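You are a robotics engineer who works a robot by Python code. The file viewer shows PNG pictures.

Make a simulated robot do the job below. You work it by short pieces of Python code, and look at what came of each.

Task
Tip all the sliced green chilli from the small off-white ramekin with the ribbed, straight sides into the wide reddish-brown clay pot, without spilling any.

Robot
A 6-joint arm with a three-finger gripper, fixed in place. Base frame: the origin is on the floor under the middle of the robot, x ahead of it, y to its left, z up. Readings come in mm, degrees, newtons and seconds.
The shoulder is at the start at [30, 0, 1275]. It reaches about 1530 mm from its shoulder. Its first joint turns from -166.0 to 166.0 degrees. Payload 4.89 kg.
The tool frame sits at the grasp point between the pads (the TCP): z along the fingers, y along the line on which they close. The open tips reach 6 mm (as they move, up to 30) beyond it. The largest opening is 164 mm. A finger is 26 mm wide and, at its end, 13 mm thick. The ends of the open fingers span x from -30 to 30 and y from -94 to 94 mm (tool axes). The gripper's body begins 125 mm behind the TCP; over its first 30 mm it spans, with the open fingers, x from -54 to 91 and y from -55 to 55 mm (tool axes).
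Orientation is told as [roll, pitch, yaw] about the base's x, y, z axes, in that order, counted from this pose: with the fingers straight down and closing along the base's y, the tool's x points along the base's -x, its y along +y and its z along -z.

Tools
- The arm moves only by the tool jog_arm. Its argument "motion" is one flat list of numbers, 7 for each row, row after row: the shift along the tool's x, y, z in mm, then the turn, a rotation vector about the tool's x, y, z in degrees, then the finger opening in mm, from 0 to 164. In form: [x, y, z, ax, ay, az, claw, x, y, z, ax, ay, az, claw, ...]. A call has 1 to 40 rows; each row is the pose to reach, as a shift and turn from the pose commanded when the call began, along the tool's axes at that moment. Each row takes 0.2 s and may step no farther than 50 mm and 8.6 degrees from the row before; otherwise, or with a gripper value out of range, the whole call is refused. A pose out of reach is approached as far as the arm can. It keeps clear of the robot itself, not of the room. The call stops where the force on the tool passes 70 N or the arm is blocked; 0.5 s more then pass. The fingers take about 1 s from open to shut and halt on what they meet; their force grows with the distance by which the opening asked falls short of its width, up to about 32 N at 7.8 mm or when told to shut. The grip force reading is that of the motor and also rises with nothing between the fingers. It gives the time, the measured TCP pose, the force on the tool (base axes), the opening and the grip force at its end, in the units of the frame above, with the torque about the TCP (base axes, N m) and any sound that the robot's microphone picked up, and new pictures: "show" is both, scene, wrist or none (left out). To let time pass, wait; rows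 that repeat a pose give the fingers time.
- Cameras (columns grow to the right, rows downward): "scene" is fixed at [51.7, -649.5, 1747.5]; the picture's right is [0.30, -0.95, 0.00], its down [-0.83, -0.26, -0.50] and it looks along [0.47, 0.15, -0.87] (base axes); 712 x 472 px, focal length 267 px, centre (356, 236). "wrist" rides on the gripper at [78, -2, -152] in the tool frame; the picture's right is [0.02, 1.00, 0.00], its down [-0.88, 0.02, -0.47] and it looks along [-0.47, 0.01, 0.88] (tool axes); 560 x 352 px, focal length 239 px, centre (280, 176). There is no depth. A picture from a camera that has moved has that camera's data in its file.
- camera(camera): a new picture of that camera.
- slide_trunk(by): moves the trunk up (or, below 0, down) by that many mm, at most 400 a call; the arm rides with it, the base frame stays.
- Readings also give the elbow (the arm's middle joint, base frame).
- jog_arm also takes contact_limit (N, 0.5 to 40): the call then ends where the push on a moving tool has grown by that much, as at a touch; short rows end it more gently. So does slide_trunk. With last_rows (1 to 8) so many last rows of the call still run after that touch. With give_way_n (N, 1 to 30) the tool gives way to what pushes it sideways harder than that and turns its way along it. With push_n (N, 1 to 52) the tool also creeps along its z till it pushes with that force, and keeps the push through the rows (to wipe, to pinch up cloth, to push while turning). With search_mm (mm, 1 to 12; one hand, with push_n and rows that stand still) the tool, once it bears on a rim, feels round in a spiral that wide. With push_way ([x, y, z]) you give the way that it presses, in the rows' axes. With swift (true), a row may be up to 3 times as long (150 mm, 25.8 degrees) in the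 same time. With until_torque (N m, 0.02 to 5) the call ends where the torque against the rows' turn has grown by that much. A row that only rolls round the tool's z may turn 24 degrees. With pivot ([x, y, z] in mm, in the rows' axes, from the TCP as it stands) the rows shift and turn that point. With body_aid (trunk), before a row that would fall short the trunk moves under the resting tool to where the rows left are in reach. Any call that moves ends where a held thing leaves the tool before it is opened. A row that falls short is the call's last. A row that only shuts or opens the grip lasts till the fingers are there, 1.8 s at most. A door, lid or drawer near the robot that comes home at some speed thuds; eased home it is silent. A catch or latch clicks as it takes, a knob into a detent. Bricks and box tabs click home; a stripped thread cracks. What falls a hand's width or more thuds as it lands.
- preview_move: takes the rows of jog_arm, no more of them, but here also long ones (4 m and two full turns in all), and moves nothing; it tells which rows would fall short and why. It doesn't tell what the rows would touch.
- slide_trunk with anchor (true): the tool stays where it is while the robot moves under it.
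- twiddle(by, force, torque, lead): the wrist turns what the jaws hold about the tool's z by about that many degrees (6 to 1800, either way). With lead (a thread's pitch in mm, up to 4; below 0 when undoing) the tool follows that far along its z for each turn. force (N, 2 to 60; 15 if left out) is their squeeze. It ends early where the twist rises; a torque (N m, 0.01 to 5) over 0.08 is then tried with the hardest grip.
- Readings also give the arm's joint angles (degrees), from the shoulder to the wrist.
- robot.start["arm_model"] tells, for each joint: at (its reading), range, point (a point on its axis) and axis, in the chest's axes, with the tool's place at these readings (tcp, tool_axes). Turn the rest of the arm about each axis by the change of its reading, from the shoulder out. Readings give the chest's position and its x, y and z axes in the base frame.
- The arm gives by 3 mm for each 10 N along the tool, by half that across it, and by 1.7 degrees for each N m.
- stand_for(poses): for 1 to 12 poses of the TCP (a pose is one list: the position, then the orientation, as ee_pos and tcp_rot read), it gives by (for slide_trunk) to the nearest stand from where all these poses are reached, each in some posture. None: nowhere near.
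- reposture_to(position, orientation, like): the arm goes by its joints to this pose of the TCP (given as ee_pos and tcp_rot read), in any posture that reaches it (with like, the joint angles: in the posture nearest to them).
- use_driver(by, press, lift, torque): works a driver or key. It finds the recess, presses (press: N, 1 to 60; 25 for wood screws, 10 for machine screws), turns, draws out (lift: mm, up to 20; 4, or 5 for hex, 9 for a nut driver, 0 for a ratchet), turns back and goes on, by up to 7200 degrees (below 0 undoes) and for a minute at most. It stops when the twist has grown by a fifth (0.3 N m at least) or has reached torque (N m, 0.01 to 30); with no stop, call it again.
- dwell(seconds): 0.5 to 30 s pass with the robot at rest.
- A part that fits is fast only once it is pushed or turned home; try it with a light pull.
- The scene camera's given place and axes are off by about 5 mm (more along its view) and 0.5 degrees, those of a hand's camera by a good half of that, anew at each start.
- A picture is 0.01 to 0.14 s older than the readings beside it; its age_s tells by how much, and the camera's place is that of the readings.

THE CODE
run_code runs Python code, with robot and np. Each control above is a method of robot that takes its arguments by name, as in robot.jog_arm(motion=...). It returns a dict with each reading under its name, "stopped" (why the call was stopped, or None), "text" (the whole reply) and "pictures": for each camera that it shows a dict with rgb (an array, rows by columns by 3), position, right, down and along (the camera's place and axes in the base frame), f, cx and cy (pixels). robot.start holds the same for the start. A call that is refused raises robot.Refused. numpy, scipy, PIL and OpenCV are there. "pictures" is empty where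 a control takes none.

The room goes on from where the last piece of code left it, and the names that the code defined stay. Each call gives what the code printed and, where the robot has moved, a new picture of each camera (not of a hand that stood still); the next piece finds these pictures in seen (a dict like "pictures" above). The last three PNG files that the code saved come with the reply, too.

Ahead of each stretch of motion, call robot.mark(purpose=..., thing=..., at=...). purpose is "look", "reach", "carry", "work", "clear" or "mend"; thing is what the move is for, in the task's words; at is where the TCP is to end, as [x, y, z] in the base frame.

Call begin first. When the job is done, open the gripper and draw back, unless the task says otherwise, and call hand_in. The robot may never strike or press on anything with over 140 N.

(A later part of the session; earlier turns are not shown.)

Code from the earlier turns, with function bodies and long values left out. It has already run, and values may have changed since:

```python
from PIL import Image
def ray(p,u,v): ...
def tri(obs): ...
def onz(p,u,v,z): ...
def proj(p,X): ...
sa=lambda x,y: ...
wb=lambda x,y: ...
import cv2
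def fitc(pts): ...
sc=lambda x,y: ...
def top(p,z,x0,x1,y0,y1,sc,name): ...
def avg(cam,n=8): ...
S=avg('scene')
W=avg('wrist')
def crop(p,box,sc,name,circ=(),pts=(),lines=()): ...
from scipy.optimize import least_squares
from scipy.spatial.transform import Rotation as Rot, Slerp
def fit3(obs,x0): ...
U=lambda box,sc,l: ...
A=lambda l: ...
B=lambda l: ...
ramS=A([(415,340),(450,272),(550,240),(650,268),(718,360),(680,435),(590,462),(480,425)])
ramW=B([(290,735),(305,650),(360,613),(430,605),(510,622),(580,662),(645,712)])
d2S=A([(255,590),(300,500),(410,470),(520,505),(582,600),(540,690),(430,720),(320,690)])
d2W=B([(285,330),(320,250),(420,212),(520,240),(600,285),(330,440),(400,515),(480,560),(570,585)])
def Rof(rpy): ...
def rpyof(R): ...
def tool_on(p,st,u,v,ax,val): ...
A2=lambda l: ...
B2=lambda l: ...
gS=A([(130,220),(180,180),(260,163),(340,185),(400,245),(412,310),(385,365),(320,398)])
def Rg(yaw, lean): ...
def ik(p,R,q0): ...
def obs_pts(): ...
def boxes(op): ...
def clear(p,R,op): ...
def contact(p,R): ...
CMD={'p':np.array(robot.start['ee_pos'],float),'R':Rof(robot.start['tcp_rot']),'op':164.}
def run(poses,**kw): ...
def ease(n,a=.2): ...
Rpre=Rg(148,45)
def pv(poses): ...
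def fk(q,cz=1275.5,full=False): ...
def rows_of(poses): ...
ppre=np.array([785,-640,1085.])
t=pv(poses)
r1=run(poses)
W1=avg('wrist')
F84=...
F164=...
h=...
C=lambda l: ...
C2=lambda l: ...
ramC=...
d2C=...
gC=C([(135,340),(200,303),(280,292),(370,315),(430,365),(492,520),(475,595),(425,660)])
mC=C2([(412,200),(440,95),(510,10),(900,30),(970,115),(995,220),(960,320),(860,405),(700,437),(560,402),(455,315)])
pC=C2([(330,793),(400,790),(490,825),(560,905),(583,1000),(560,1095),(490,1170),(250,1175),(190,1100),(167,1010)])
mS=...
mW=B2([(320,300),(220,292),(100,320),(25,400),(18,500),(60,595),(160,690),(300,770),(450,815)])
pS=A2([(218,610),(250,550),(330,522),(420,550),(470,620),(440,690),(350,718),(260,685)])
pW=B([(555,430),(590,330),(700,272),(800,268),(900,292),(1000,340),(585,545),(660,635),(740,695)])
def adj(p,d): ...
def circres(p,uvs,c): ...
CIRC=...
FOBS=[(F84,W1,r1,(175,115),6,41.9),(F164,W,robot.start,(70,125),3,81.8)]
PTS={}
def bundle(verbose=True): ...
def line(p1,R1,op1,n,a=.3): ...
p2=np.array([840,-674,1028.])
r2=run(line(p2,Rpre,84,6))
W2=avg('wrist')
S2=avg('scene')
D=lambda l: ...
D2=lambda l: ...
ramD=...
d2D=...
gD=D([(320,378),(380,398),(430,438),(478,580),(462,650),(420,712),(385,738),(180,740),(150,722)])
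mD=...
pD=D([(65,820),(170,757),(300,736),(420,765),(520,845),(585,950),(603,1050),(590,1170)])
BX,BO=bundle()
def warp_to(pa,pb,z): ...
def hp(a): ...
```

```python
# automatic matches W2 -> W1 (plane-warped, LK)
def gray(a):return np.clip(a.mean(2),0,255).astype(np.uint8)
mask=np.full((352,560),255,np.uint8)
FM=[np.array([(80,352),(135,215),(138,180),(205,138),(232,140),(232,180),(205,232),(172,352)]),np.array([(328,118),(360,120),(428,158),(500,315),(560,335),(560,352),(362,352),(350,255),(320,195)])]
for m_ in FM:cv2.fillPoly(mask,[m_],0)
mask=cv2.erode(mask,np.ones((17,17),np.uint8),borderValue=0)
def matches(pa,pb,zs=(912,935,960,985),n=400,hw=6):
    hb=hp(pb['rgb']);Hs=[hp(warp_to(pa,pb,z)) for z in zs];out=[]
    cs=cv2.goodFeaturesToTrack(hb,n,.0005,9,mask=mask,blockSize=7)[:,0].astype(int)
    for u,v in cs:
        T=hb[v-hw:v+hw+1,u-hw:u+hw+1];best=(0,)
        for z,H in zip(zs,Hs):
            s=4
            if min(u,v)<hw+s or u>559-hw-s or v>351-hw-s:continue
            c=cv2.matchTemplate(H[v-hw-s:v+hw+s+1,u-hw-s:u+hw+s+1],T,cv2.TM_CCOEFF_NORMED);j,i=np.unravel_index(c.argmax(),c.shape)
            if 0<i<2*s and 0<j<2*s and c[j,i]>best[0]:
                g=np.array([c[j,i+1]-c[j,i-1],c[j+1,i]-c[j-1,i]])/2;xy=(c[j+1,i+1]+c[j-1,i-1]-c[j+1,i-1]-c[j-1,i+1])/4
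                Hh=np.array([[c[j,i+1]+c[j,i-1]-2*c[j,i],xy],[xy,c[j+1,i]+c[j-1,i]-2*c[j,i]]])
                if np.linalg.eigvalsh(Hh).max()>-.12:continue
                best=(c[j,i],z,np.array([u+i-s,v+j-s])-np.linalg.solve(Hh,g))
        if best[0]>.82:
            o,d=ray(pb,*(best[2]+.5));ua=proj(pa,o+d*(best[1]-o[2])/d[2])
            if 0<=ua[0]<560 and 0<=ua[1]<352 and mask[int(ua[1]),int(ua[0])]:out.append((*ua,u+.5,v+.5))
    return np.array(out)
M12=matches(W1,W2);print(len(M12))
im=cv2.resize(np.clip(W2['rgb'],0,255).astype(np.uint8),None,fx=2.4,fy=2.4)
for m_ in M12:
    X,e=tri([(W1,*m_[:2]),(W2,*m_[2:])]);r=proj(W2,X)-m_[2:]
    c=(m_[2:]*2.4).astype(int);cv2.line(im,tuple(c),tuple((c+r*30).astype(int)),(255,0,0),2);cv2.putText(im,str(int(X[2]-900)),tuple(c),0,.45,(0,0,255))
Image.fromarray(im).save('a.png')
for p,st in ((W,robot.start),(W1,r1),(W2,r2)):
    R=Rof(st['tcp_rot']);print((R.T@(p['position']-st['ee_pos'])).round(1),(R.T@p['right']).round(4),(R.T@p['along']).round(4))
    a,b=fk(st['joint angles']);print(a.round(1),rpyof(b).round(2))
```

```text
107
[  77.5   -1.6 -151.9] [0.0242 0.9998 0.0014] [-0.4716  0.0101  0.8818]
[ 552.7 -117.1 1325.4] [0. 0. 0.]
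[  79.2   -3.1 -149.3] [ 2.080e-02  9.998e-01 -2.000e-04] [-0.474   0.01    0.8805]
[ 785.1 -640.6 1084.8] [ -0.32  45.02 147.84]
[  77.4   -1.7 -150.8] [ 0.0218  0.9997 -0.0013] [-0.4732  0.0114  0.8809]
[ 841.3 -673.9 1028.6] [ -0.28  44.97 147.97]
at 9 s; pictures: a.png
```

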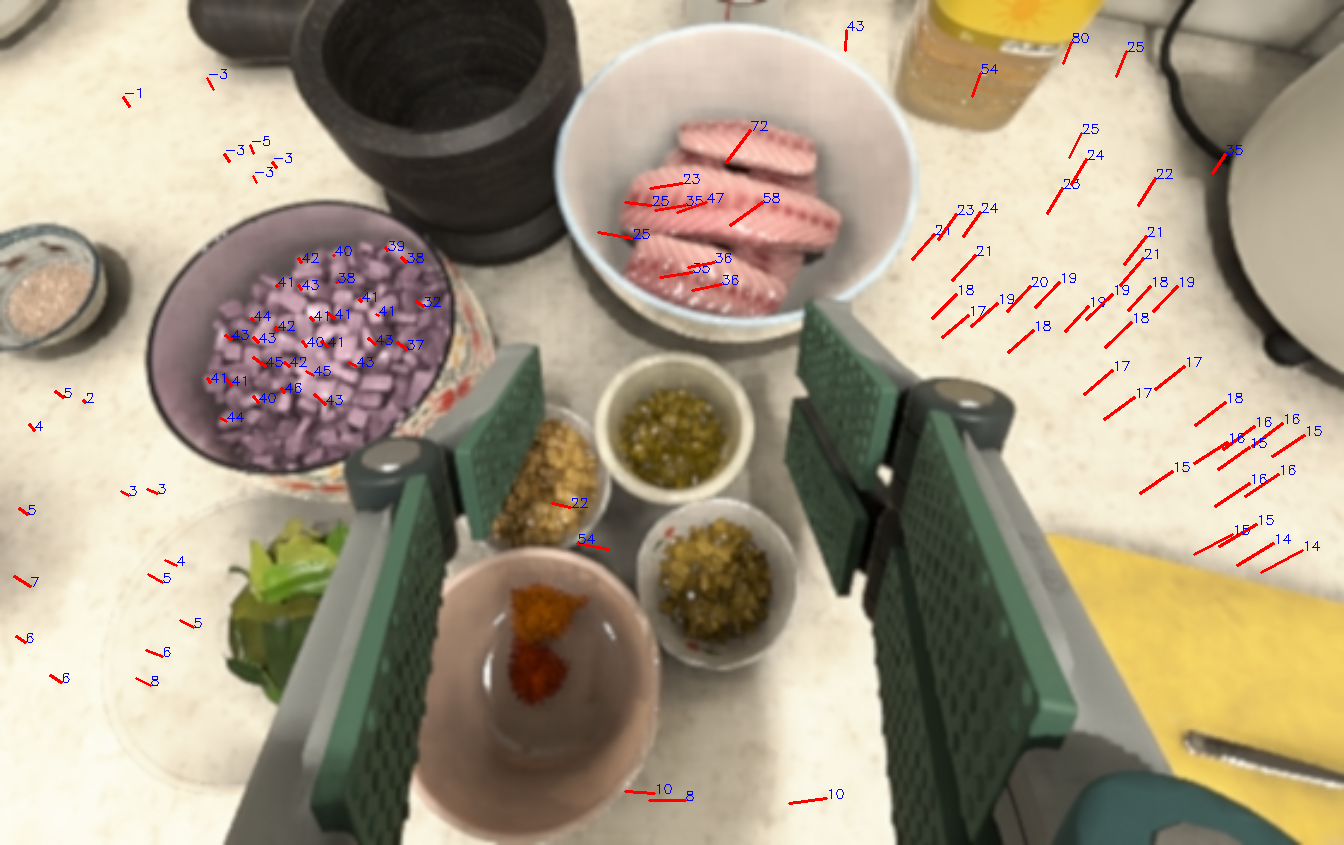

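```python
CT=np.array([77.9,-2,-151.7]);rt=np.array([.0223,.9997,0]);al=np.array([-.473,.0105,.881]);MT=np.array([rt,np.cross(al,rt),al]).T
u_,_,v_=np.linalg.svd(MT);MT=u_@v_
def bestpose(p,st):
    a,b=fk(st['joint angles']);Mc=np.array([p['right'],p['down'],p['along']]).T
    R=Rot.from_matrix([b,Rof(st['tcp_rot']),Mc@MT.T]).mean().as_matrix()
    ps=np.array([a,st['ee_pos'],p['position']-R@CT]);return ps.mean(0),R
VIEWS=[(W,robot.start),(W1,r1),(W2,r2)]
MATCH=[(W1,W2,M12)]
PTS={'leaf':[(S,335+413/7,95+790/7),(W,74,129.5),(W1,308.5,313)]}
def bundle(verbose=True,usef=1):
    names=list(CIRC);pn=list(PTS);BP=[bestpose(*v) for v in VIEWS];nv=len(VIEWS)
    cnt=[]
    for pa,pb,M in MATCH:
        X=np.array([tri([(pa,*m[:2]),(pb,*m[2:])])[0] for m in M]);col=np.array([pb['rgb'][int(m[3])-5:int(m[3])+6,int(m[2])-5:int(m[2])+6].min() for m in M])
        cnt.append((X[:,2]<927)&(col>150))
    o1=12+8;o2=o1+6*nv;o3=o2+4*len(names)
    x0=np.r_[np.zeros(12),25,2,68,12,17,0,0,910,np.zeros(6*nv),np.concatenate([CIRC[n][1] for n in names]),np.concatenate([tri(PTS[n])[0] for n in pn])]
    def cams(x):
        c={id(S):adj(S,x[6:12])};T={}
        for i,((p,st),(a,R)) in enumerate(zip(VIEWS,BP)):
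            d=x[o1+6*i:o1+6*i+6];a=a+d[:3];R=R@Rot.from_rotvec(np.radians(d[3:])).as_matrix()
            q=dict(p);q['position']=a+R@(CT+x[:3]);q['right'],q['down'],q['along']=(R@MT@Rot.from_rotvec(np.radians(x[3:6])).as_matrix()).T
            c[id(p)]=q;T[id(p)]=(a,R)
        return c,T
    def f(x,parts=False):
        c,T=cams(x);cam=lambda p:c[id(p)]
        r=[x[:3]/2.5,x[3:6]/.3,x[6:9]/np.array([5,5,8]),x[9:12]/.5,np.array([(x[15]-12)/.5,(x[16]-17)/.5,x[17]/3,x[18]/.5]),(x[o1:o2].reshape(-1,6)/[.6,.6,.6,.1,.1,.1]).ravel()]
        for i,(F,p,st,box,sc_,h) in enumerate(FOBS):
            t=x[12+i];L,w,o=x[14:17];a0,R=T[id(p)]
            M=np.array([(w,-h,t),(-w,-h,t),(w,-h,t-L),(-w,-h,t-L)]+[(a,h,z) for z in (t,t-L) for a in (o+w,o-w,-o+w,-o-w)])+[0,x[17+i],0]
            r.append(usef*((proj(cam(p),M@R.T+a0)-U(box,sc_,F['s']+F['d']))/.7).ravel())
        for (pa,pb,M),k in zip(MATCH,cnt):
            a,b=cam(pa),cam(pb);d=b['along']+np.outer((M[:,2]-280)/b['f'],b['right'])+np.outer((M[:,3]-176)/b['f'],b['down'])
            g=lambda z:proj(a,b['position']+d*((z-b['position'][2])/d[:,2])[:,None])
            q=g(x[19]);e=g(x[19]+10)-q;e/=np.linalg.norm(e,axis=1)[:,None];dq=M[:,:2]-q
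            r.append((dq[k]/.25).ravel());r.append((e[:,0]*dq[:,1]-e[:,1]*dq[:,0])[~k]/.3)
        for i,n in enumerate(names):
            for p,uv in CIRC[n][0]: r.append(circres(cam(p),uv,x[o2+4*i:o2+4*i+4])/.5)
        for i,n in enumerate(pn):
            for p,u,v in PTS[n]: r.append((proj(cam(p),x[o3+3*i:o3+3*i+3])-[u,v])/.8)
        return r if parts else np.concatenate(r)
    s=least_squares(f,x0,loss='soft_l1',x_scale='jac');x=s.x;sd=np.sqrt(np.diag(np.linalg.pinv(s.jac.T@s.jac)))
    out={n:x[o2+4*i:o2+4*i+4] for i,n in enumerate(names)}
    if verbose:
        print('rms',[round(float(np.sqrt((q**2).mean())),1) for q in f(x,True)])
        print('wrist',x[:6].round(2),sd[:6].round(2),'scene',x[6:12].round(2),'\nfing',x[12:19].round(1),sd[12:14].round(1),'counter',x[19].round(1),sd[19].round(1))
        print(x[o1:o2].reshape(-1,6).round(2))
        for i,n in enumerate(names):print(n,out[n].round(1),sd[o2+4*i:o2+4*i+4].round(1))
        for i,n in enumerate(pn):print(n,x[o3+3*i:o3+3*i+3].round(1))
    return x,out,cams(x)
BX,BO,(BC,BT)=bundle()
print(BT[id(W2)][0],rpyof(BT[id(W2)][1]))
```

```text
rms [0.4, 1.0, 0.5, 0.6, 0.6, 0.4, 1.6, 1.8, 0.4, 1.6, 0.5, 0.9, 0.8, 0.6, 0.5, 0.7, 1.0, 1.4, 1.1, 1.0, 1.1, 0.6, 0.9, 1.0, 0.8, 0.5, 0.2, 1.7, 0.8, 0.4, 0.2, 0.1]
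wrist [-1.56 -0.44  0.62  0.37  0.38  0.12] [0.38 0.66 2.25 0.12 0.1  0.12] scene [-3.9   0.65 -0.29 -0.47  0.18  0.05] 
fing [20.5  0.2 65.3 12.  16.4 -0.2 -0. ] [2.2 2.2] counter 910.5 3.0
[[-0.06 -0.05  0.03  0.02  0.01  0.06]
 [ 0.31 -0.08  0.04 -0.01 -0.04 -0.03]
 [-0.21  0.09 -0.06  0.06 -0.09  0.  ]]
ram [ 858.7 -688.5  944.8   32.1] [1.7 1.2 2.9 0.3]
d2 [ 791.6 -669.8  932.    35.3] [1.4 1.2 2.8 0.3]
ging [ 872.3 -622.4  931.6   35.6] [1.9 1.  3.8 0.5]
meat [ 940.1 -769.7  980.    79.3] [2.4 1.8 3.1 0.7]
pink [ 797.4 -588.3  961.3   48.9] [1.4 0.9 2.6 0.3]
leaf [ 656.7 -606.7  914.1]
[ 841.37421691 -674.54626101 1028.82371177] [ -0.26802133  44.89968089 147.9751072 ]
at 9 s; pictures: none, as the robot has not moved
```

```python
import copy
def undist(p,uv,k):
    uv=np.asarray(uv,float);n=(uv-[p['cx'],p['cy']])/p['f'];return n*(1+k*(n**2).sum(-1,keepdims=True))*p['f']+[p['cx'],p['cy']]
keep=(CIRC,FOBS,MATCH,PTS)
for k in (-.01,.01,.02):
    CIRC={n:[[(p,undist(p,uv,k) if p['f']<260 else uv) for p,uv in o],x0] for n,(o,x0) in keep[0].items()}
    FOBS=[({a:((undist(p,U(box,s_,b),k)-box)*s_).tolist() for a,b in F.items()},p,st,box,s_,h) for F,p,st,box,s_,h in keep[1]]
    MATCH=[(a,b,np.c_[undist(a,M[:,:2],k),undist(b,M[:,2:],k)]) for a,b,M in keep[2]]
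    PTS={n:[(p,*(undist(p,[u,v],k) if p['f']<260 else (u,v))) for p,u,v in o] for n,o in keep[3].items()}
    print('k',k);bundle()
CIRC,FOBS,MATCH,PTS=keep
a0,R=BT[id(W2)];t=BX[12];h=41.9
L=[np.array([(x0,y,t),(x1,y,t),(x1,y,t-65),(x0,y,t-65),(x0,y,t),(x0,y+np.sign(y)*13,t)])@R.T+a0 for x0,x1,y in ((13,-13,-h),(30,4,h),(-4,-30,h))]
crop(BC[id(W2)],(175,105,385,305),6,'a.png',circ=list(BO.values()),lines=L)
```

```text
k -0.01
rms [0.3, 0.7, 0.4, 0.6, 0.6, 0.8, 1.7, 1.9, 0.6, 1.7, 0.5, 0.9, 0.7, 0.6, 0.5, 0.8, 1.0, 1.3, 1.0, 1.0, 1.1, 0.6, 1.0, 0.9, 0.8, 0.5, 0.3, 1.8, 0.9, 0.3, 0.2, 0.1]
wrist [-1.14 -0.21  0.57  0.26  0.26  0.07] [0.39 0.69 2.34 0.13 0.13 0.12] scene [-3.07 -0.04  2.31 -0.43  0.11  0.22] 
fing [20.3  0.3 64.9 12.  16.4 -0.3 -0.1] [2.3 2.3] counter 908.2 3.1
[[-0.15 -0.08  0.12  0.11 -0.01  0.24]
 [ 0.36 -0.17 -0.2  -0.03 -0.01 -0.06]
 [-0.17  0.22  0.08  0.03 -0.14 -0.04]]
ram [ 858.4 -688.   945.5   32. ] [1.8 1.3 2.9 0.3]
d2 [ 791.5 -669.3  932.6   35.2] [1.5 1.2 2.8 0.3]
ging [ 871.9 -622.   932.1   35.5] [2.  1.1 3.8 0.5]
meat [ 940.8 -769.6  978.3   79.3] [2.5 1.9 3.2 0.8]
pink [ 797.2 -588.2  962.4   48.7] [1.5 1.  2.7 0.3]
leaf [ 657.2 -606.6  914.7]
k 0.01
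rms [0.5, 1.5, 0.6, 0.7, 0.6, 0.4, 1.6, 1.8, 0.6, 1.6, 0.5, 1.0, 0.8, 0.7, 0.5, 0.6, 1.0, 1.4, 1.1, 1.0, 1.1, 0.7, 0.9, 1.2, 1.0, 0.5, 0.2, 1.6, 0.7, 0.4, 0.2, 0.1]
wrist [-2.08 -0.74  0.02  0.53  0.54  0.12] [0.39 0.69 2.18 0.12 0.1  0.12] scene [-4.88  1.39 -3.08 -0.52  0.25 -0.13] 
fing [20.1 -0.4 65.7 12.  16.4 -0.   0.1] [2.1 2.1] counter 913.3 3.0
[[ 0.1   0.02 -0.04 -0.04  0.   -0.02]
 [ 0.24  0.    0.23  0.01 -0.08  0.  ]
 [-0.32 -0.07 -0.19  0.09 -0.03  0.04]]
ram [ 858.4 -689.   944.8   32.2] [1.6 1.2 2.9 0.3]
d2 [ 791.2 -670.2  931.9   35.4] [1.4 1.1 2.8 0.3]
ging [ 872.1 -622.8  931.7   35.6] [1.9 1.  3.8 0.5]
meat [ 939.  -769.7  982.2   79.4] [2.4 1.9 3.1 0.8]
pink [ 797.1 -588.4  960.9   49.1] [1.4 0.9 2.6 0.3]
leaf [ 655.8 -606.7  914. ]
k 0.02
Traceback (most recent call last):
  File "code21", line 11, in <module>
    print('k',k);bundle()
                 ~~~~~~^^
  File "code20", line 15, in bundle
    X=np.array([tri([(pa,*m[:2]),(pb,*m[2:])])[0] for m in M]);col=np.array([pb['rgb'][int(m[3])-5:int(m[3])+6,int(m[2])-5:int(m[2])+6].min() for m in M])
                                                                             ~~~~~~~~~~~~~~~~~~~~~~~~~~~~~~~~~~~~~~~~~~~~~~~~~~~~~~~~~~~~~~^^
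ValueError: zero-size array to reduction operation minimum which has no identity
at 9 s; pictures: none, as the robot has not moved
```

```python
CIRC,FOBS,MATCH,PTS=keep
a0,R=BT[id(W2)];t=BX[12];h=41.9
L=[np.array([(x0,y,t),(x1,y,t),(x1,y,t-65),(x0,y,t-65),(x0,y,t),(x0,y+np.sign(y)*13,t)])@R.T+a0 for x0,x1,y in ((13,-13,-h),(30,4,h),(-4,-30,h))]
crop(BC[id(W2)],(175,105,385,305),6,'a.png',circ=list(BO.values()),lines=L)
on=D2([(125,300),(150,228),(215,182),(285,169),(345,192),(378,255),(362,318),(310,368),(240,394),(180,385),(140,350)])
on1=C2([(10,252),(100,258),(190,300),(240,370),(251,440),(225,530),(160,600),(80,645),(10,660)])
print(fit3([(BC[id(W2)],on[1]),(BC[id(W1)],on1[1])],[960,-574,985,60]))
ZC=910.5;RAM=BO['ram'][:3].copy()
OBS={k:(*v[:3],v[3]+(1.3 if k=='meat' else 0)) for k,v in BO.items() if k!='ram'};OBS['onion']=(965,-576,985,62)
OP,ON=obs_pts()
for yaw in (146,148,150):
  for lean in (40,45):
    R=Rg(yaw,lean)
    for cx,dz in ((-7,6),(-6,6),(-6,7),(-5,7),(-5,8)):
        p=RAM-[0,0,2.5]-R@[cx,0,22.7-dz];o=[]
        for op,TIP in ((84,20.5),(78,21.5),(68,22.7)):
            c=clear(p,R,op);o.append((round(float(c[0]),1),str(c[1])))
        print(yaw,lean,cx,dz,p.round(1),o)
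```

```text
(array([ 960.9, -576.1,  978.2,   59.2]), 0.37)
146 40 -7 6 [ 854.2 -685.5  959.6] [(5.0, 'ging'), (3.7, 'ging'), (2.4, 'ging')]
146 40 -6 6 [ 853.6 -685.1  958.9] [(4.4, 'ging'), (3.6, 'ging'), (1.7, 'ging')]
146 40 -6 7 [ 854.1 -685.5  958.2] [(3.6, 'ging'), (2.7, 'ging'), (1.1, 'ging')]
146 40 -5 7 [ 853.5 -685.   957.5] [(3.0, 'ging'), (2.3, 'ging'), (0.3, 'ging')]
146 40 -5 8 [ 854.  -685.4  956.8] [(2.2, 'ging'), (1.8, 'ging'), (0.0, 'ging')]
146 45 -7 6 [ 853.  -684.7  959.1] [(4.9, 'ging'), (3.4, 'ging'), (2.3, 'ging')]
146 45 -6 6 [ 852.4 -684.3  958.4] [(4.2, 'ging'), (3.1, 'ging'), (1.7, 'ging')]
146 45 -6 7 [ 853.  -684.7  957.6] [(3.5, 'ging'), (2.2, 'ging'), (0.9, 'ging')]
146 45 -5 7 [ 852.4 -684.3  956.9] [(2.8, 'ging'), (2.1, 'ging'), (0.5, 'ging')]
146 45 -5 8 [ 853.  -684.7  956.2] [(2.1, 'ging'), (1.4, 'ging'), (0.0, 'ging')]
148 40 -7 6 [ 854.1 -685.7  959.6] [(5.0, 'ging'), (4.3, 'ging'), (2.4, 'ging')]
148 40 -6 6 [ 853.5 -685.3  958.9] [(4.4, 'ging'), (3.6, 'ging'), (1.7, 'ging')]
148 40 -6 7 [ 854.  -685.6  958.2] [(3.6, 'ging'), (2.9, 'ging'), (1.1, 'ging')]
148 40 -5 7 [ 853.4 -685.2  957.5] [(3.0, 'ging'), (2.2, 'ging'), (0.2, 'ging')]
148 40 -5 8 [ 853.9 -685.6  956.8] [(2.2, 'ging'), (1.5, 'ging'), (0.1, 'ging')]
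148 45 -7 6 [ 852.9 -684.9  959.1] [(4.9, 'ging'), (3.9, 'ging'), (2.3, 'ging')]
148 45 -6 6 [ 852.3 -684.5  958.4] [(4.2, 'ging'), (3.5, 'ging'), (1.6, 'ging')]
148 45 -6 7 [ 852.9 -684.9  957.6] [(3.5, 'ging'), (2.8, 'ging'), (0.9, 'ging')]
148 45 -5 7 [ 852.3 -684.5  956.9] [(2.8, 'ging'), (2.0, 'ging'), (0.5, 'ging')]
148 45 -5 8 [ 852.9 -684.9  956.2] [(2.0, 'ging'), (1.3, 'ging'), (0.0, 'ging')]
150 40 -7 6 [ 854.  -685.9  959.6] [(4.7, 'meat'), (3.8, 'meat'), (2.3, 'ging')]
150 40 -6 6 [ 853.4 -685.5  958.9] [(4.4, 'ging'), (3.6, 'ging'), (1.7, 'ging')]
150 40 -6 7 [ 853.9 -685.8  958.2] [(3.6, 'ging'), (2.9, 'ging'), (1.0, 'ging')]
150 40 -5 7 [ 853.2 -685.4  957.5] [(3.0, 'ging'), (2.3, 'ging'), (0.4, 'ging')]
150 40 -5 8 [ 853.8 -685.7  956.8] [(2.3, 'ging'), (1.5, 'ging'), (0.0, 'ging')]
150 45 -7 6 [ 852.7 -685.1  959.1] [(4.9, 'ging'), (4.2, 'ging'), (2.3, 'ging')]
150 45 -6 6 [ 852.1 -684.8  958.4] [(4.2, 'ging'), (3.5, 'ging'), (1.6, 'ging')]
150 45 -6 7 [ 852.7 -685.1  957.6] [(3.5, 'ging'), (2.8, 'ging'), (0.9, 'ging')]
150 45 -5 7 [ 852.1 -684.8  956.9] [(2.8, 'ging'), (2.1, 'ging'), (0.3, 'ging')]
150 45 -5 8 [ 852.7 -685.1  956.2] [(2.1, 'ging'), (1.4, 'ging'), (0.0, 'ging')]
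at 9 s; pictures: a.png
```

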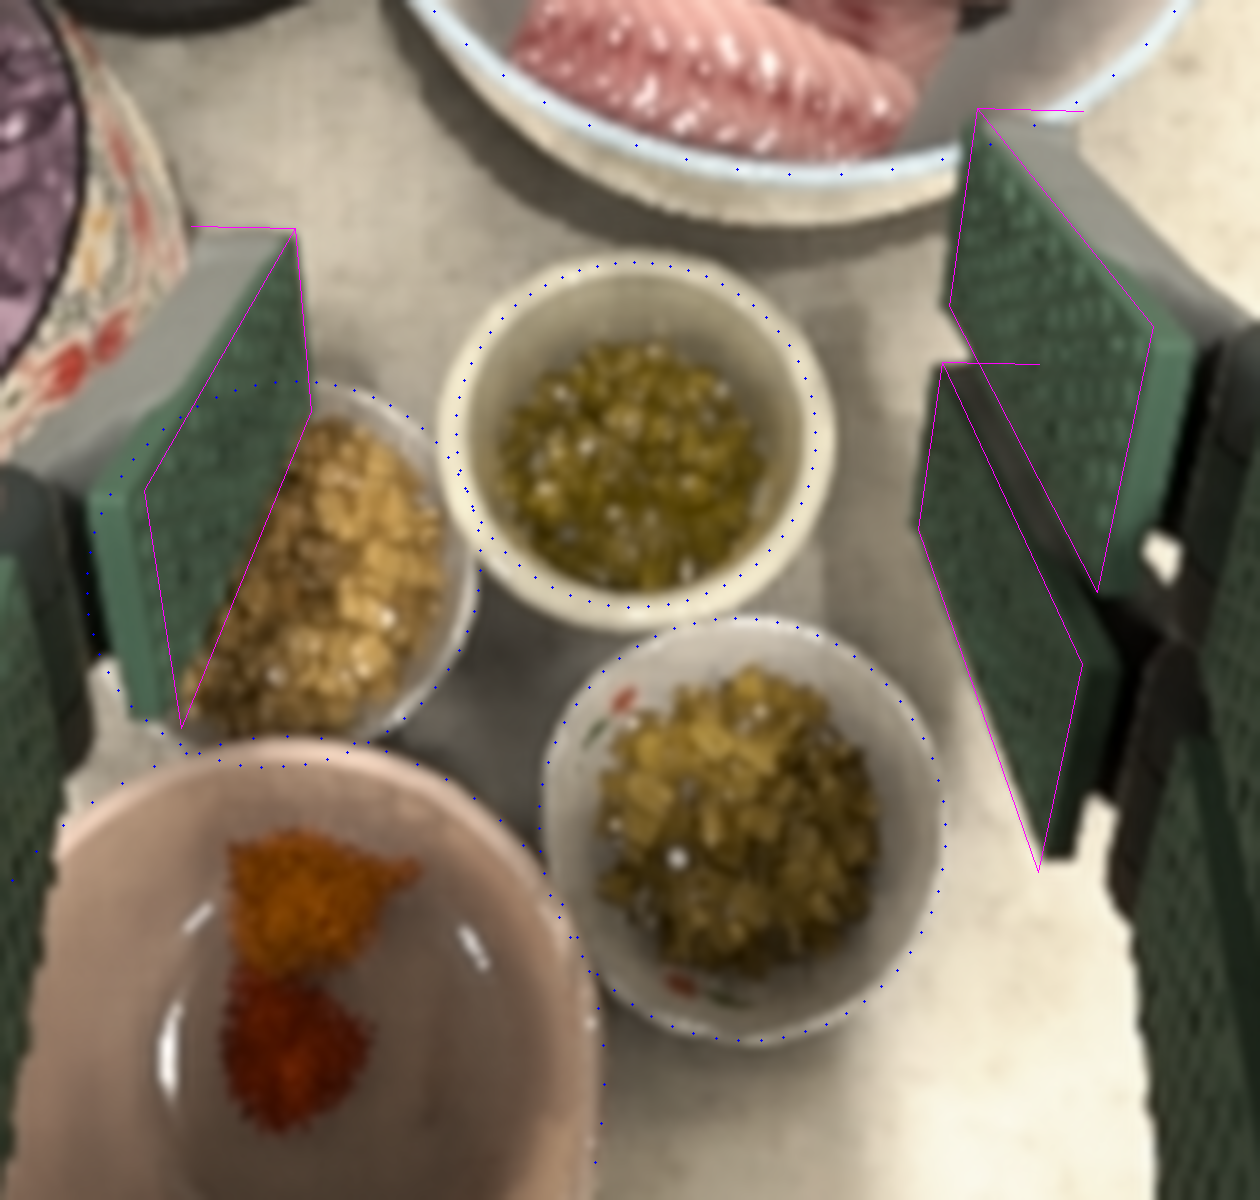

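```python
print(BT[id(W1)][0]-ppre,BT[id(W2)][0]-p2)
off=(BT[id(W1)][0]-ppre+BT[id(W2)][0]-p2)/2
uu=np.array([np.cos(np.radians(148)),np.sin(np.radians(148)),0]);ww=Rpre[:,1];up=np.array([0,0,1.])
pg=np.array([853.2,-685.1,956.8])-off
def bez(P,s):
    P=[np.array(p,float) for p in P]
    while len(P)>1:P=[a+(b-a)*s for a,b in zip(P,P[1:])]
    return P[0]
TIP=20.5
poses=[(bez([p2,pg+uu*17+up*17,pg],s),Rpre,84.) for s in ease(16,.2)]
print([(round(float(clear(p+off,R,84)[0])),str(clear(p+off,R,84)[1])) for p,R,o in poses])
robot.mark(purpose='reach',thing='small off-white ramekin with sliced green chilli',at=pg.round(1).tolist())
r3=run(poses,contact_limit=4)
W3=avg('wrist');S3=avg('scene')
crop(W3,(175,85,385,285),6,'a.png')
crop(S3,(375,130,465,205),12,'c.png')
```

```text
[ 0.45456381  0.16400364 -1.23347792] [ 1.37421691 -0.54626101  0.82371177]
[(46, 'onion'), (45, 'onion'), (43, 'onion'), (39, 'meat'), (33, 'meat'), (28, 'meat'), (23, 'meat'), (19, 'meat'), (16, 'meat'), (13, 'meat'), (12, 'd2'), (10, 'ging'), (7, 'ging'), (4, 'ging'), (3, 'ging'), (3, 'ging')]
time_s: 12.5
ee_pos: [854.1, -684.7, 956.5]
tcp_rot: [-0.3, 45.0, 148.0]
wrist_force: [-0.7, 0.8, 0.4]
wrist_torque: [0.05, -0.01, 0.02]
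opening: 83.7
grip_force: 0.3
joint angles: [41.7, 53.1, 0.0, 148.1, 9.9, 45.9, 166.2]
elbow: [379.7, -316.3, 1630.3]
joints allow a turn about the tool's z of: [0.0, -340.0]
trunk travel left (down, up): [-322.0, 68.0]
chest position: [0.2, -0.3, 1274.5]
chest axes: [[1.0, 0.0, -0.0001], [0.0, 1.0, 0.0], [0.0001, 0.0, 1.0]]
cmd [ 852.3 -684.9  957. ] [  0.  45. 148.]
at 13 s; pictures: scene, wrist, a.png, c.png
```

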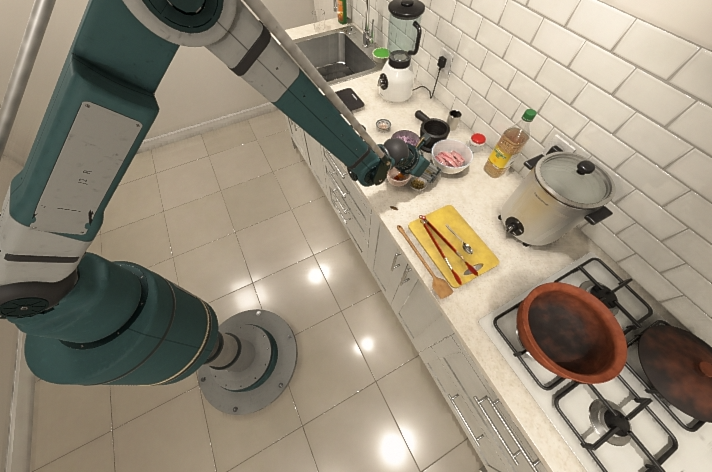

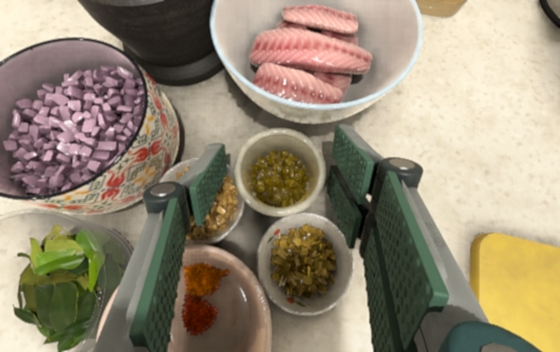

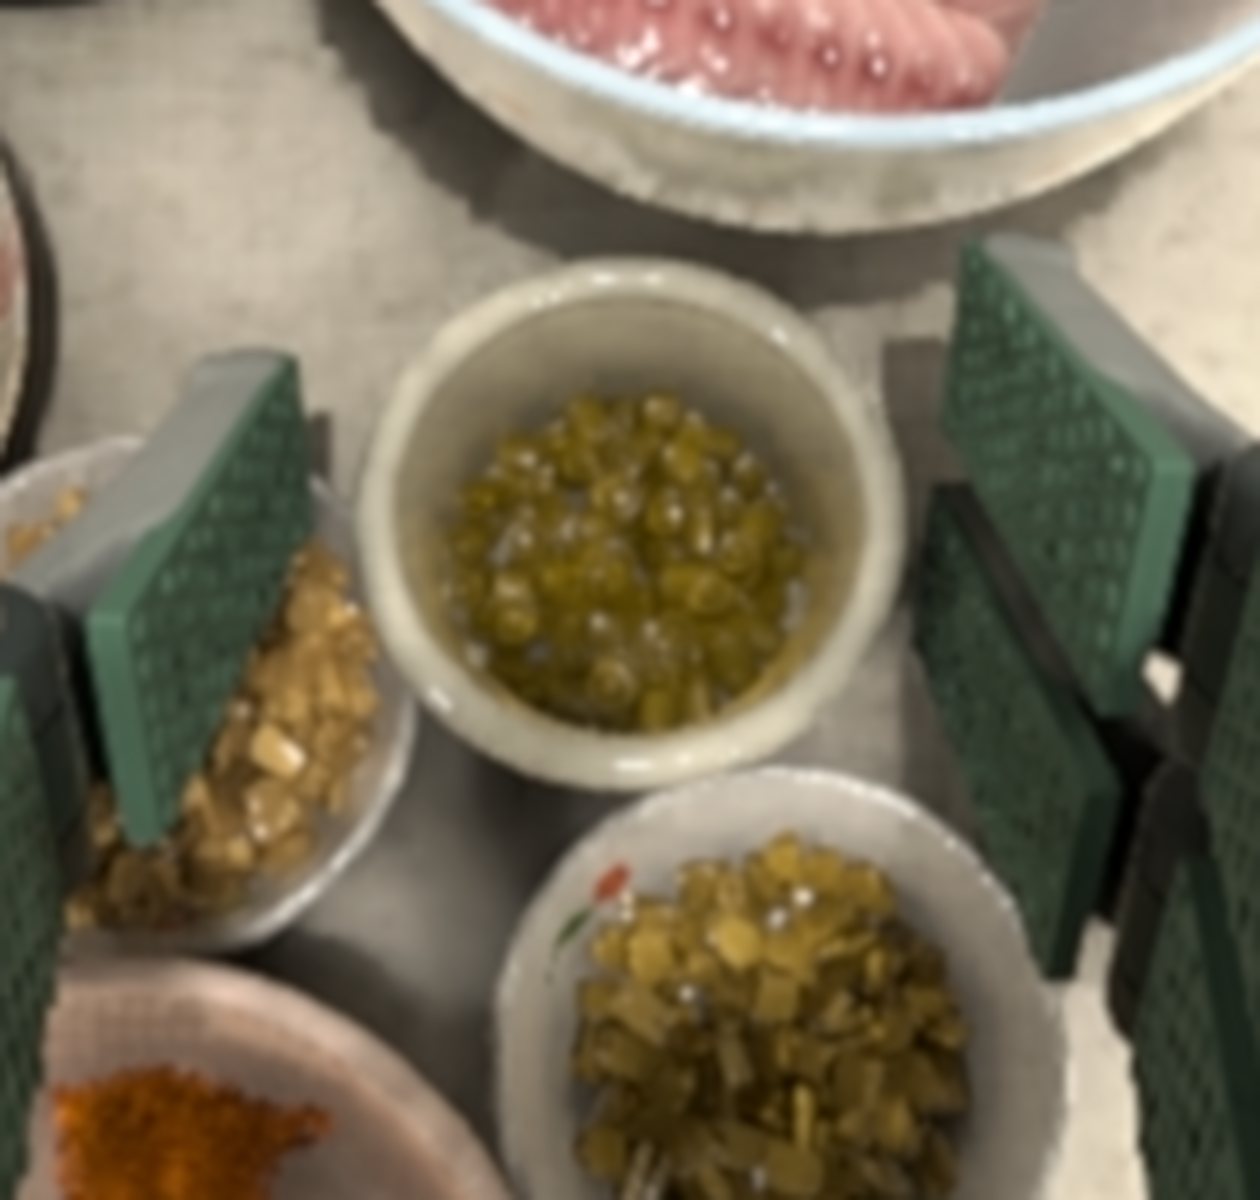

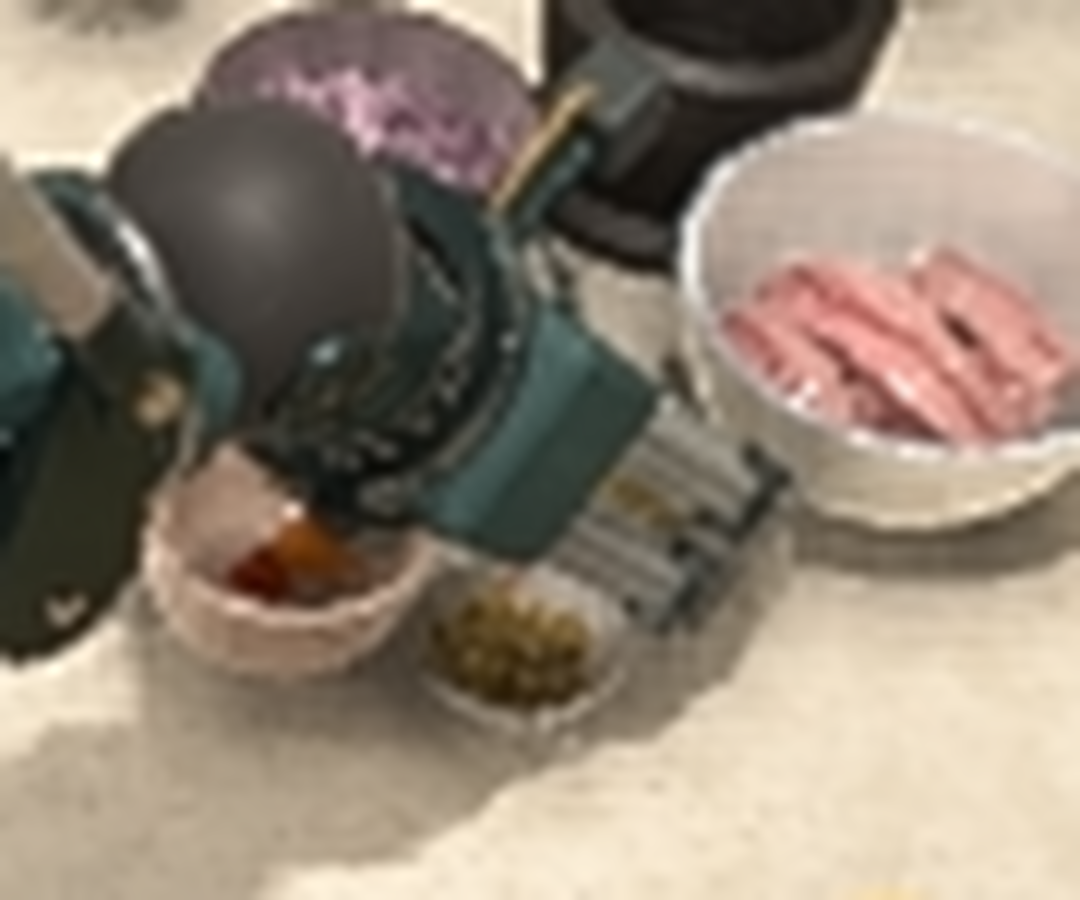

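```python
E=lambda l:(W3,U((175,85),6,l))
ramE=E([(380,520),(412,400),(505,312),(630,277),(760,310),(850,395),(885,520),(848,640),(755,728),(635,758),(510,725),(415,638)])
d2E=E([(495,1050),(525,915),(630,802),(780,765),(910,795),(1010,905),(1062,1040),(1055,1150),(510,1170)])
gE=E([(10,480),(70,447),(130,436),(330,490),(417,720),(385,820),(320,895),(250,943)])
mE=E([(440,15),(560,70),(700,112),(860,130),(1020,115),(1150,75),(1240,22)])
pE=E([(70,962),(170,955),(290,985),(400,1060),(490,1170)])
for n,o in (('ram',ramE),('d2',d2E),('ging',gE),('meat',mE),('pink',pE)):CIRC[n][0].append(o)
VIEWS.append((W3,r3));M23=matches(W2,W3);print(len(M23));MATCH.append((W2,W3,M23))
BX,BO,(BC,BT)=bundle()
a3,R3=BT[id(W3)];print(a3,rpyof(R3));print('ram in tool',R3.T@(BO['ram'][:3]-a3))
crop(BC[id(W3)],(175,85,385,285),6,'a.png',circ=list(BO.values())+[(*BO['ram'][:2],BO['ram'][2]-2.5,35)])
```

```text
75
rms [0.5, 1.0, 0.6, 0.6, 0.6, 0.4, 1.7, 1.9, 0.4, 1.6, 0.3, 0.8, 0.5, 0.8, 1.1, 0.7, 0.5, 0.5, 0.7, 1.0, 1.6, 1.1, 1.1, 1.3, 1.3, 1.2, 0.7, 0.8, 0.9, 1.1, 3.2, 0.6, 0.2, 1.6, 0.9, 1.3, 0.3, 0.2, 0.1]
wrist [-1.45 -0.29  1.73  0.33  0.36  0.14] [0.36 0.64 2.53 0.11 0.09 0.12] scene [-4.62  1.32 -2.46 -0.5   0.18  0.14] 
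fing [21.5  1.2 65.2 12.  16.4 -0.1  0. ] [2.4 2.5] counter 908.9 2.9
[[-0.04  0.02 -0.04 -0.02  0.01  0.04]
 [ 0.27  0.07 -0.07  0.01 -0.05 -0.02]
 [-0.19  0.25 -0.34  0.07 -0.09  0.01]
 [ 0.02 -0.45  0.53  0.01 -0.01  0.  ]]
ram [ 859.3 -689.2  942.8   32.3] [1.7 1.2 2.9 0.3]
d2 [ 792.5 -670.3  929.2   35.5] [1.5 1.2 2.8 0.2]
ging [ 874.3 -622.5  927.6   36.4] [1.9 1.1 3.8 0.5]
meat [ 942.3 -771.   976.8   80. ] [2.4 1.8 3.1 0.7]
pink [ 797.9 -588.3  959.6   49. ] [1.5 0.9 2.7 0.3]
leaf [ 656.9 -606.7  912.1]
[ 853.56944074 -684.62409858  957.30009126] [ -0.34171969  44.97507407 147.92237266]
ram in tool [-5.07509885  0.93406227 15.37540732]
at 13 s; pictures: a.png
```

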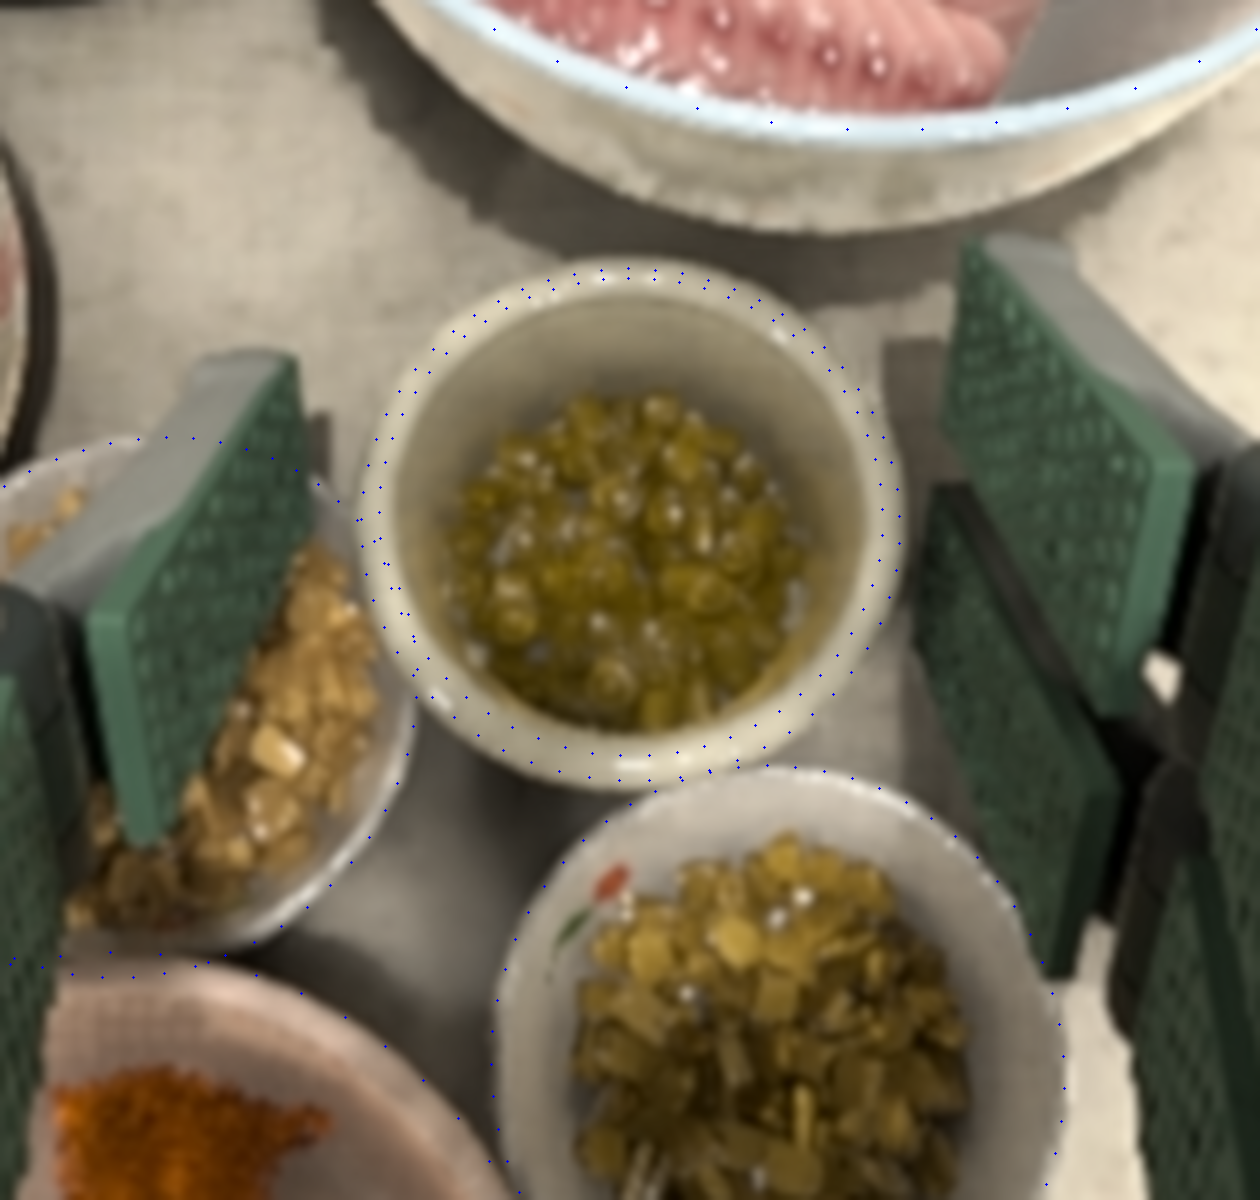

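```python
c3=BC[id(W3)]
loc=lambda X:np.round([(X-BO['ram'][:3])@uu,(X-BO['ram'][:3])@ww,X[2]],1)
for nm,sh,corner in (('double',(884,340),[30,41.9,21.5]),('single',(330,414),[13,-41.9,21.5])):
    print(nm,'shadow',loc(onz(c3,175+sh[0]/6,85+sh[1]/6,BX[19])),'corner',loc(a3+R3@corner))
print({k:loc(v[:3]) for k,v in BO.items()})
q=dict(c3);q['rgb']=255*(c3['rgb']/255)**.6
crop(q,(180,115,370,250),7,'a.png')
```

```text
double shadow [-40.   40.3 908.9] corner [-29.3  41.  963.1]
single shadow [-25.5 -46.8 908.9] corner [-17.  -42.8 951.5]
{'ram': array([  0. ,   0. , 942.8]), 'd2': array([ 66.6,  19.4, 929.2]), 'ging': array([ 22.6, -64.5, 927.6]), 'meat': array([-113.7,   25.4,  976.8]), 'pink': array([105.5, -53.1, 959.6])}
at 13 s; pictures: a.png
```

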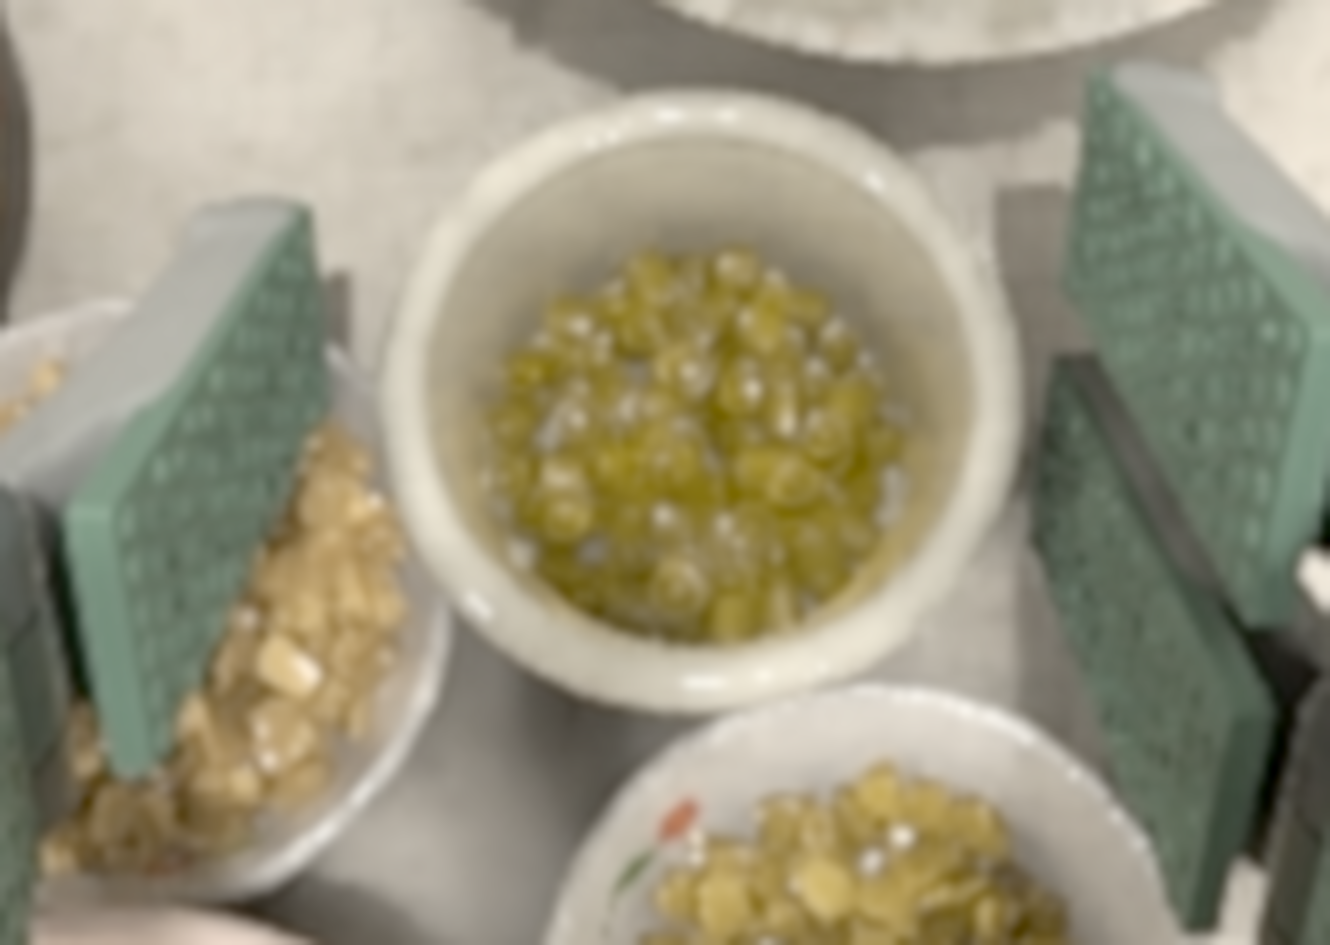

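```python
pg2=pg-up*2+ww*.8-uu*.3
robot.mark(purpose='reach',thing='small off-white ramekin with sliced green chilli',at=pg2.round(1).tolist())
r4=run([((pg+pg2)/2,Rpre,80.),(pg2,Rpre,76.),(pg2,Rpre,72.5),(pg2,Rpre,69.),(pg2,Rpre,65.),(pg2,Rpre,61.)])
W4=avg('wrist',4)
crop(W4,(175,85,385,285),6,'a.png')
```

```text
time_s: 15.1
ee_pos: [853.1, -685.1, 955.6]
tcp_rot: [0.2, 45.2, 148.2]
wrist_force: [0.2, -0.2, 4.8]
mean force: [-0.83, -0.71, 3.39]
wrist_torque: [-0.06, 0.07, 0.05]
opening: 68.0
grip_force: 22.8
joint angles: [41.7, 53.3, 0.0, 148.2, 9.8, 45.8, 166.1]
elbow: [384.6, -314.9, 1632.3]
joints allow a turn about the tool's z of: [0.0, -340.0]
trunk travel left (down, up): [-322.0, 68.0]
chest position: [-0.1, -0.2, 1274.6]
chest axes: [[1.0, 0.0, 0.0001], [0.0, 1.0, -0.0001], [-0.0001, 0.0001, 1.0]]
cmd [ 852.1 -685.7  955. ] [  0.  45. 148.]
at 17 s; pictures: scene, wrist, a.png
```

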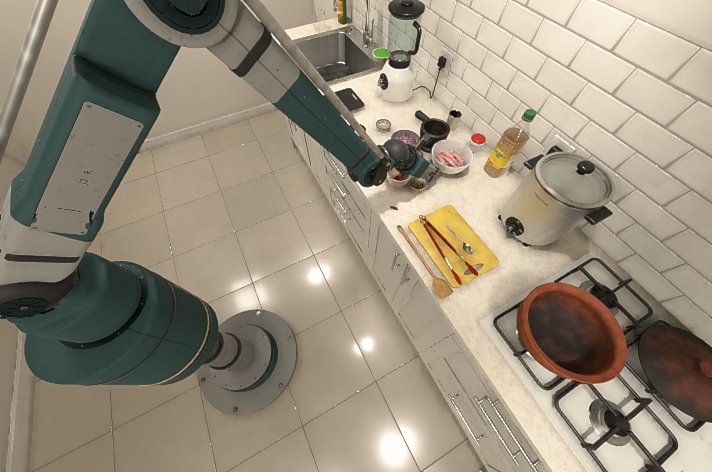

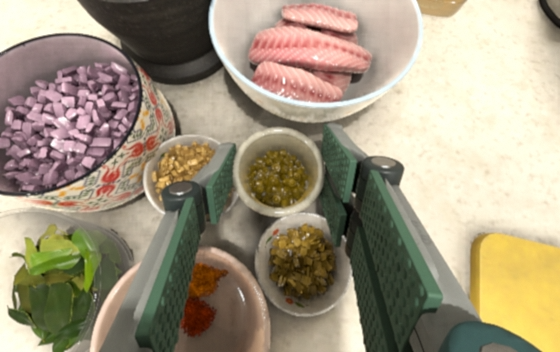

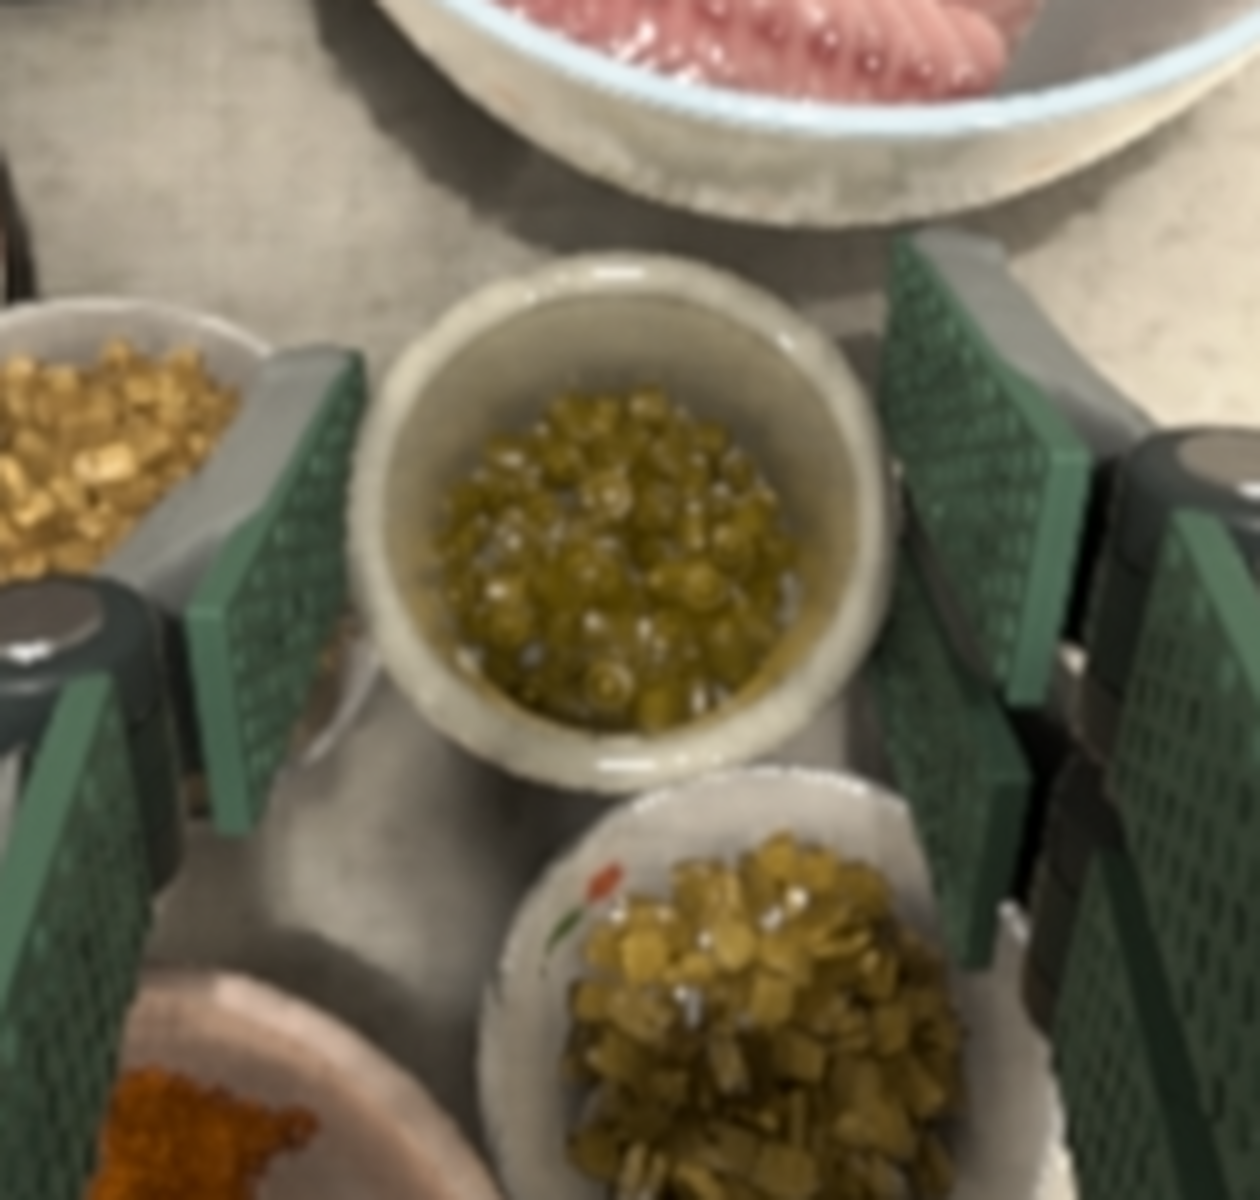

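```python
def calib(p,st):
    a,R=bestpose(p,st);q=dict(p);q['position']=a+R@(CT+BX[:3]);q['right'],q['down'],q['along']=(R@MT@Rot.from_rotvec(np.radians(BX[3:6])).as_matrix()).T;return q
c4=calib(W4,r4)
crop(c4,(125,115,265,265),7,'a.png',circ=[BO['ging']])
crop(c3,(125,115,265,265),7,'b.png',circ=[BO['ging']])
```

```text
at 17 s; pictures: a.png, b.png
```

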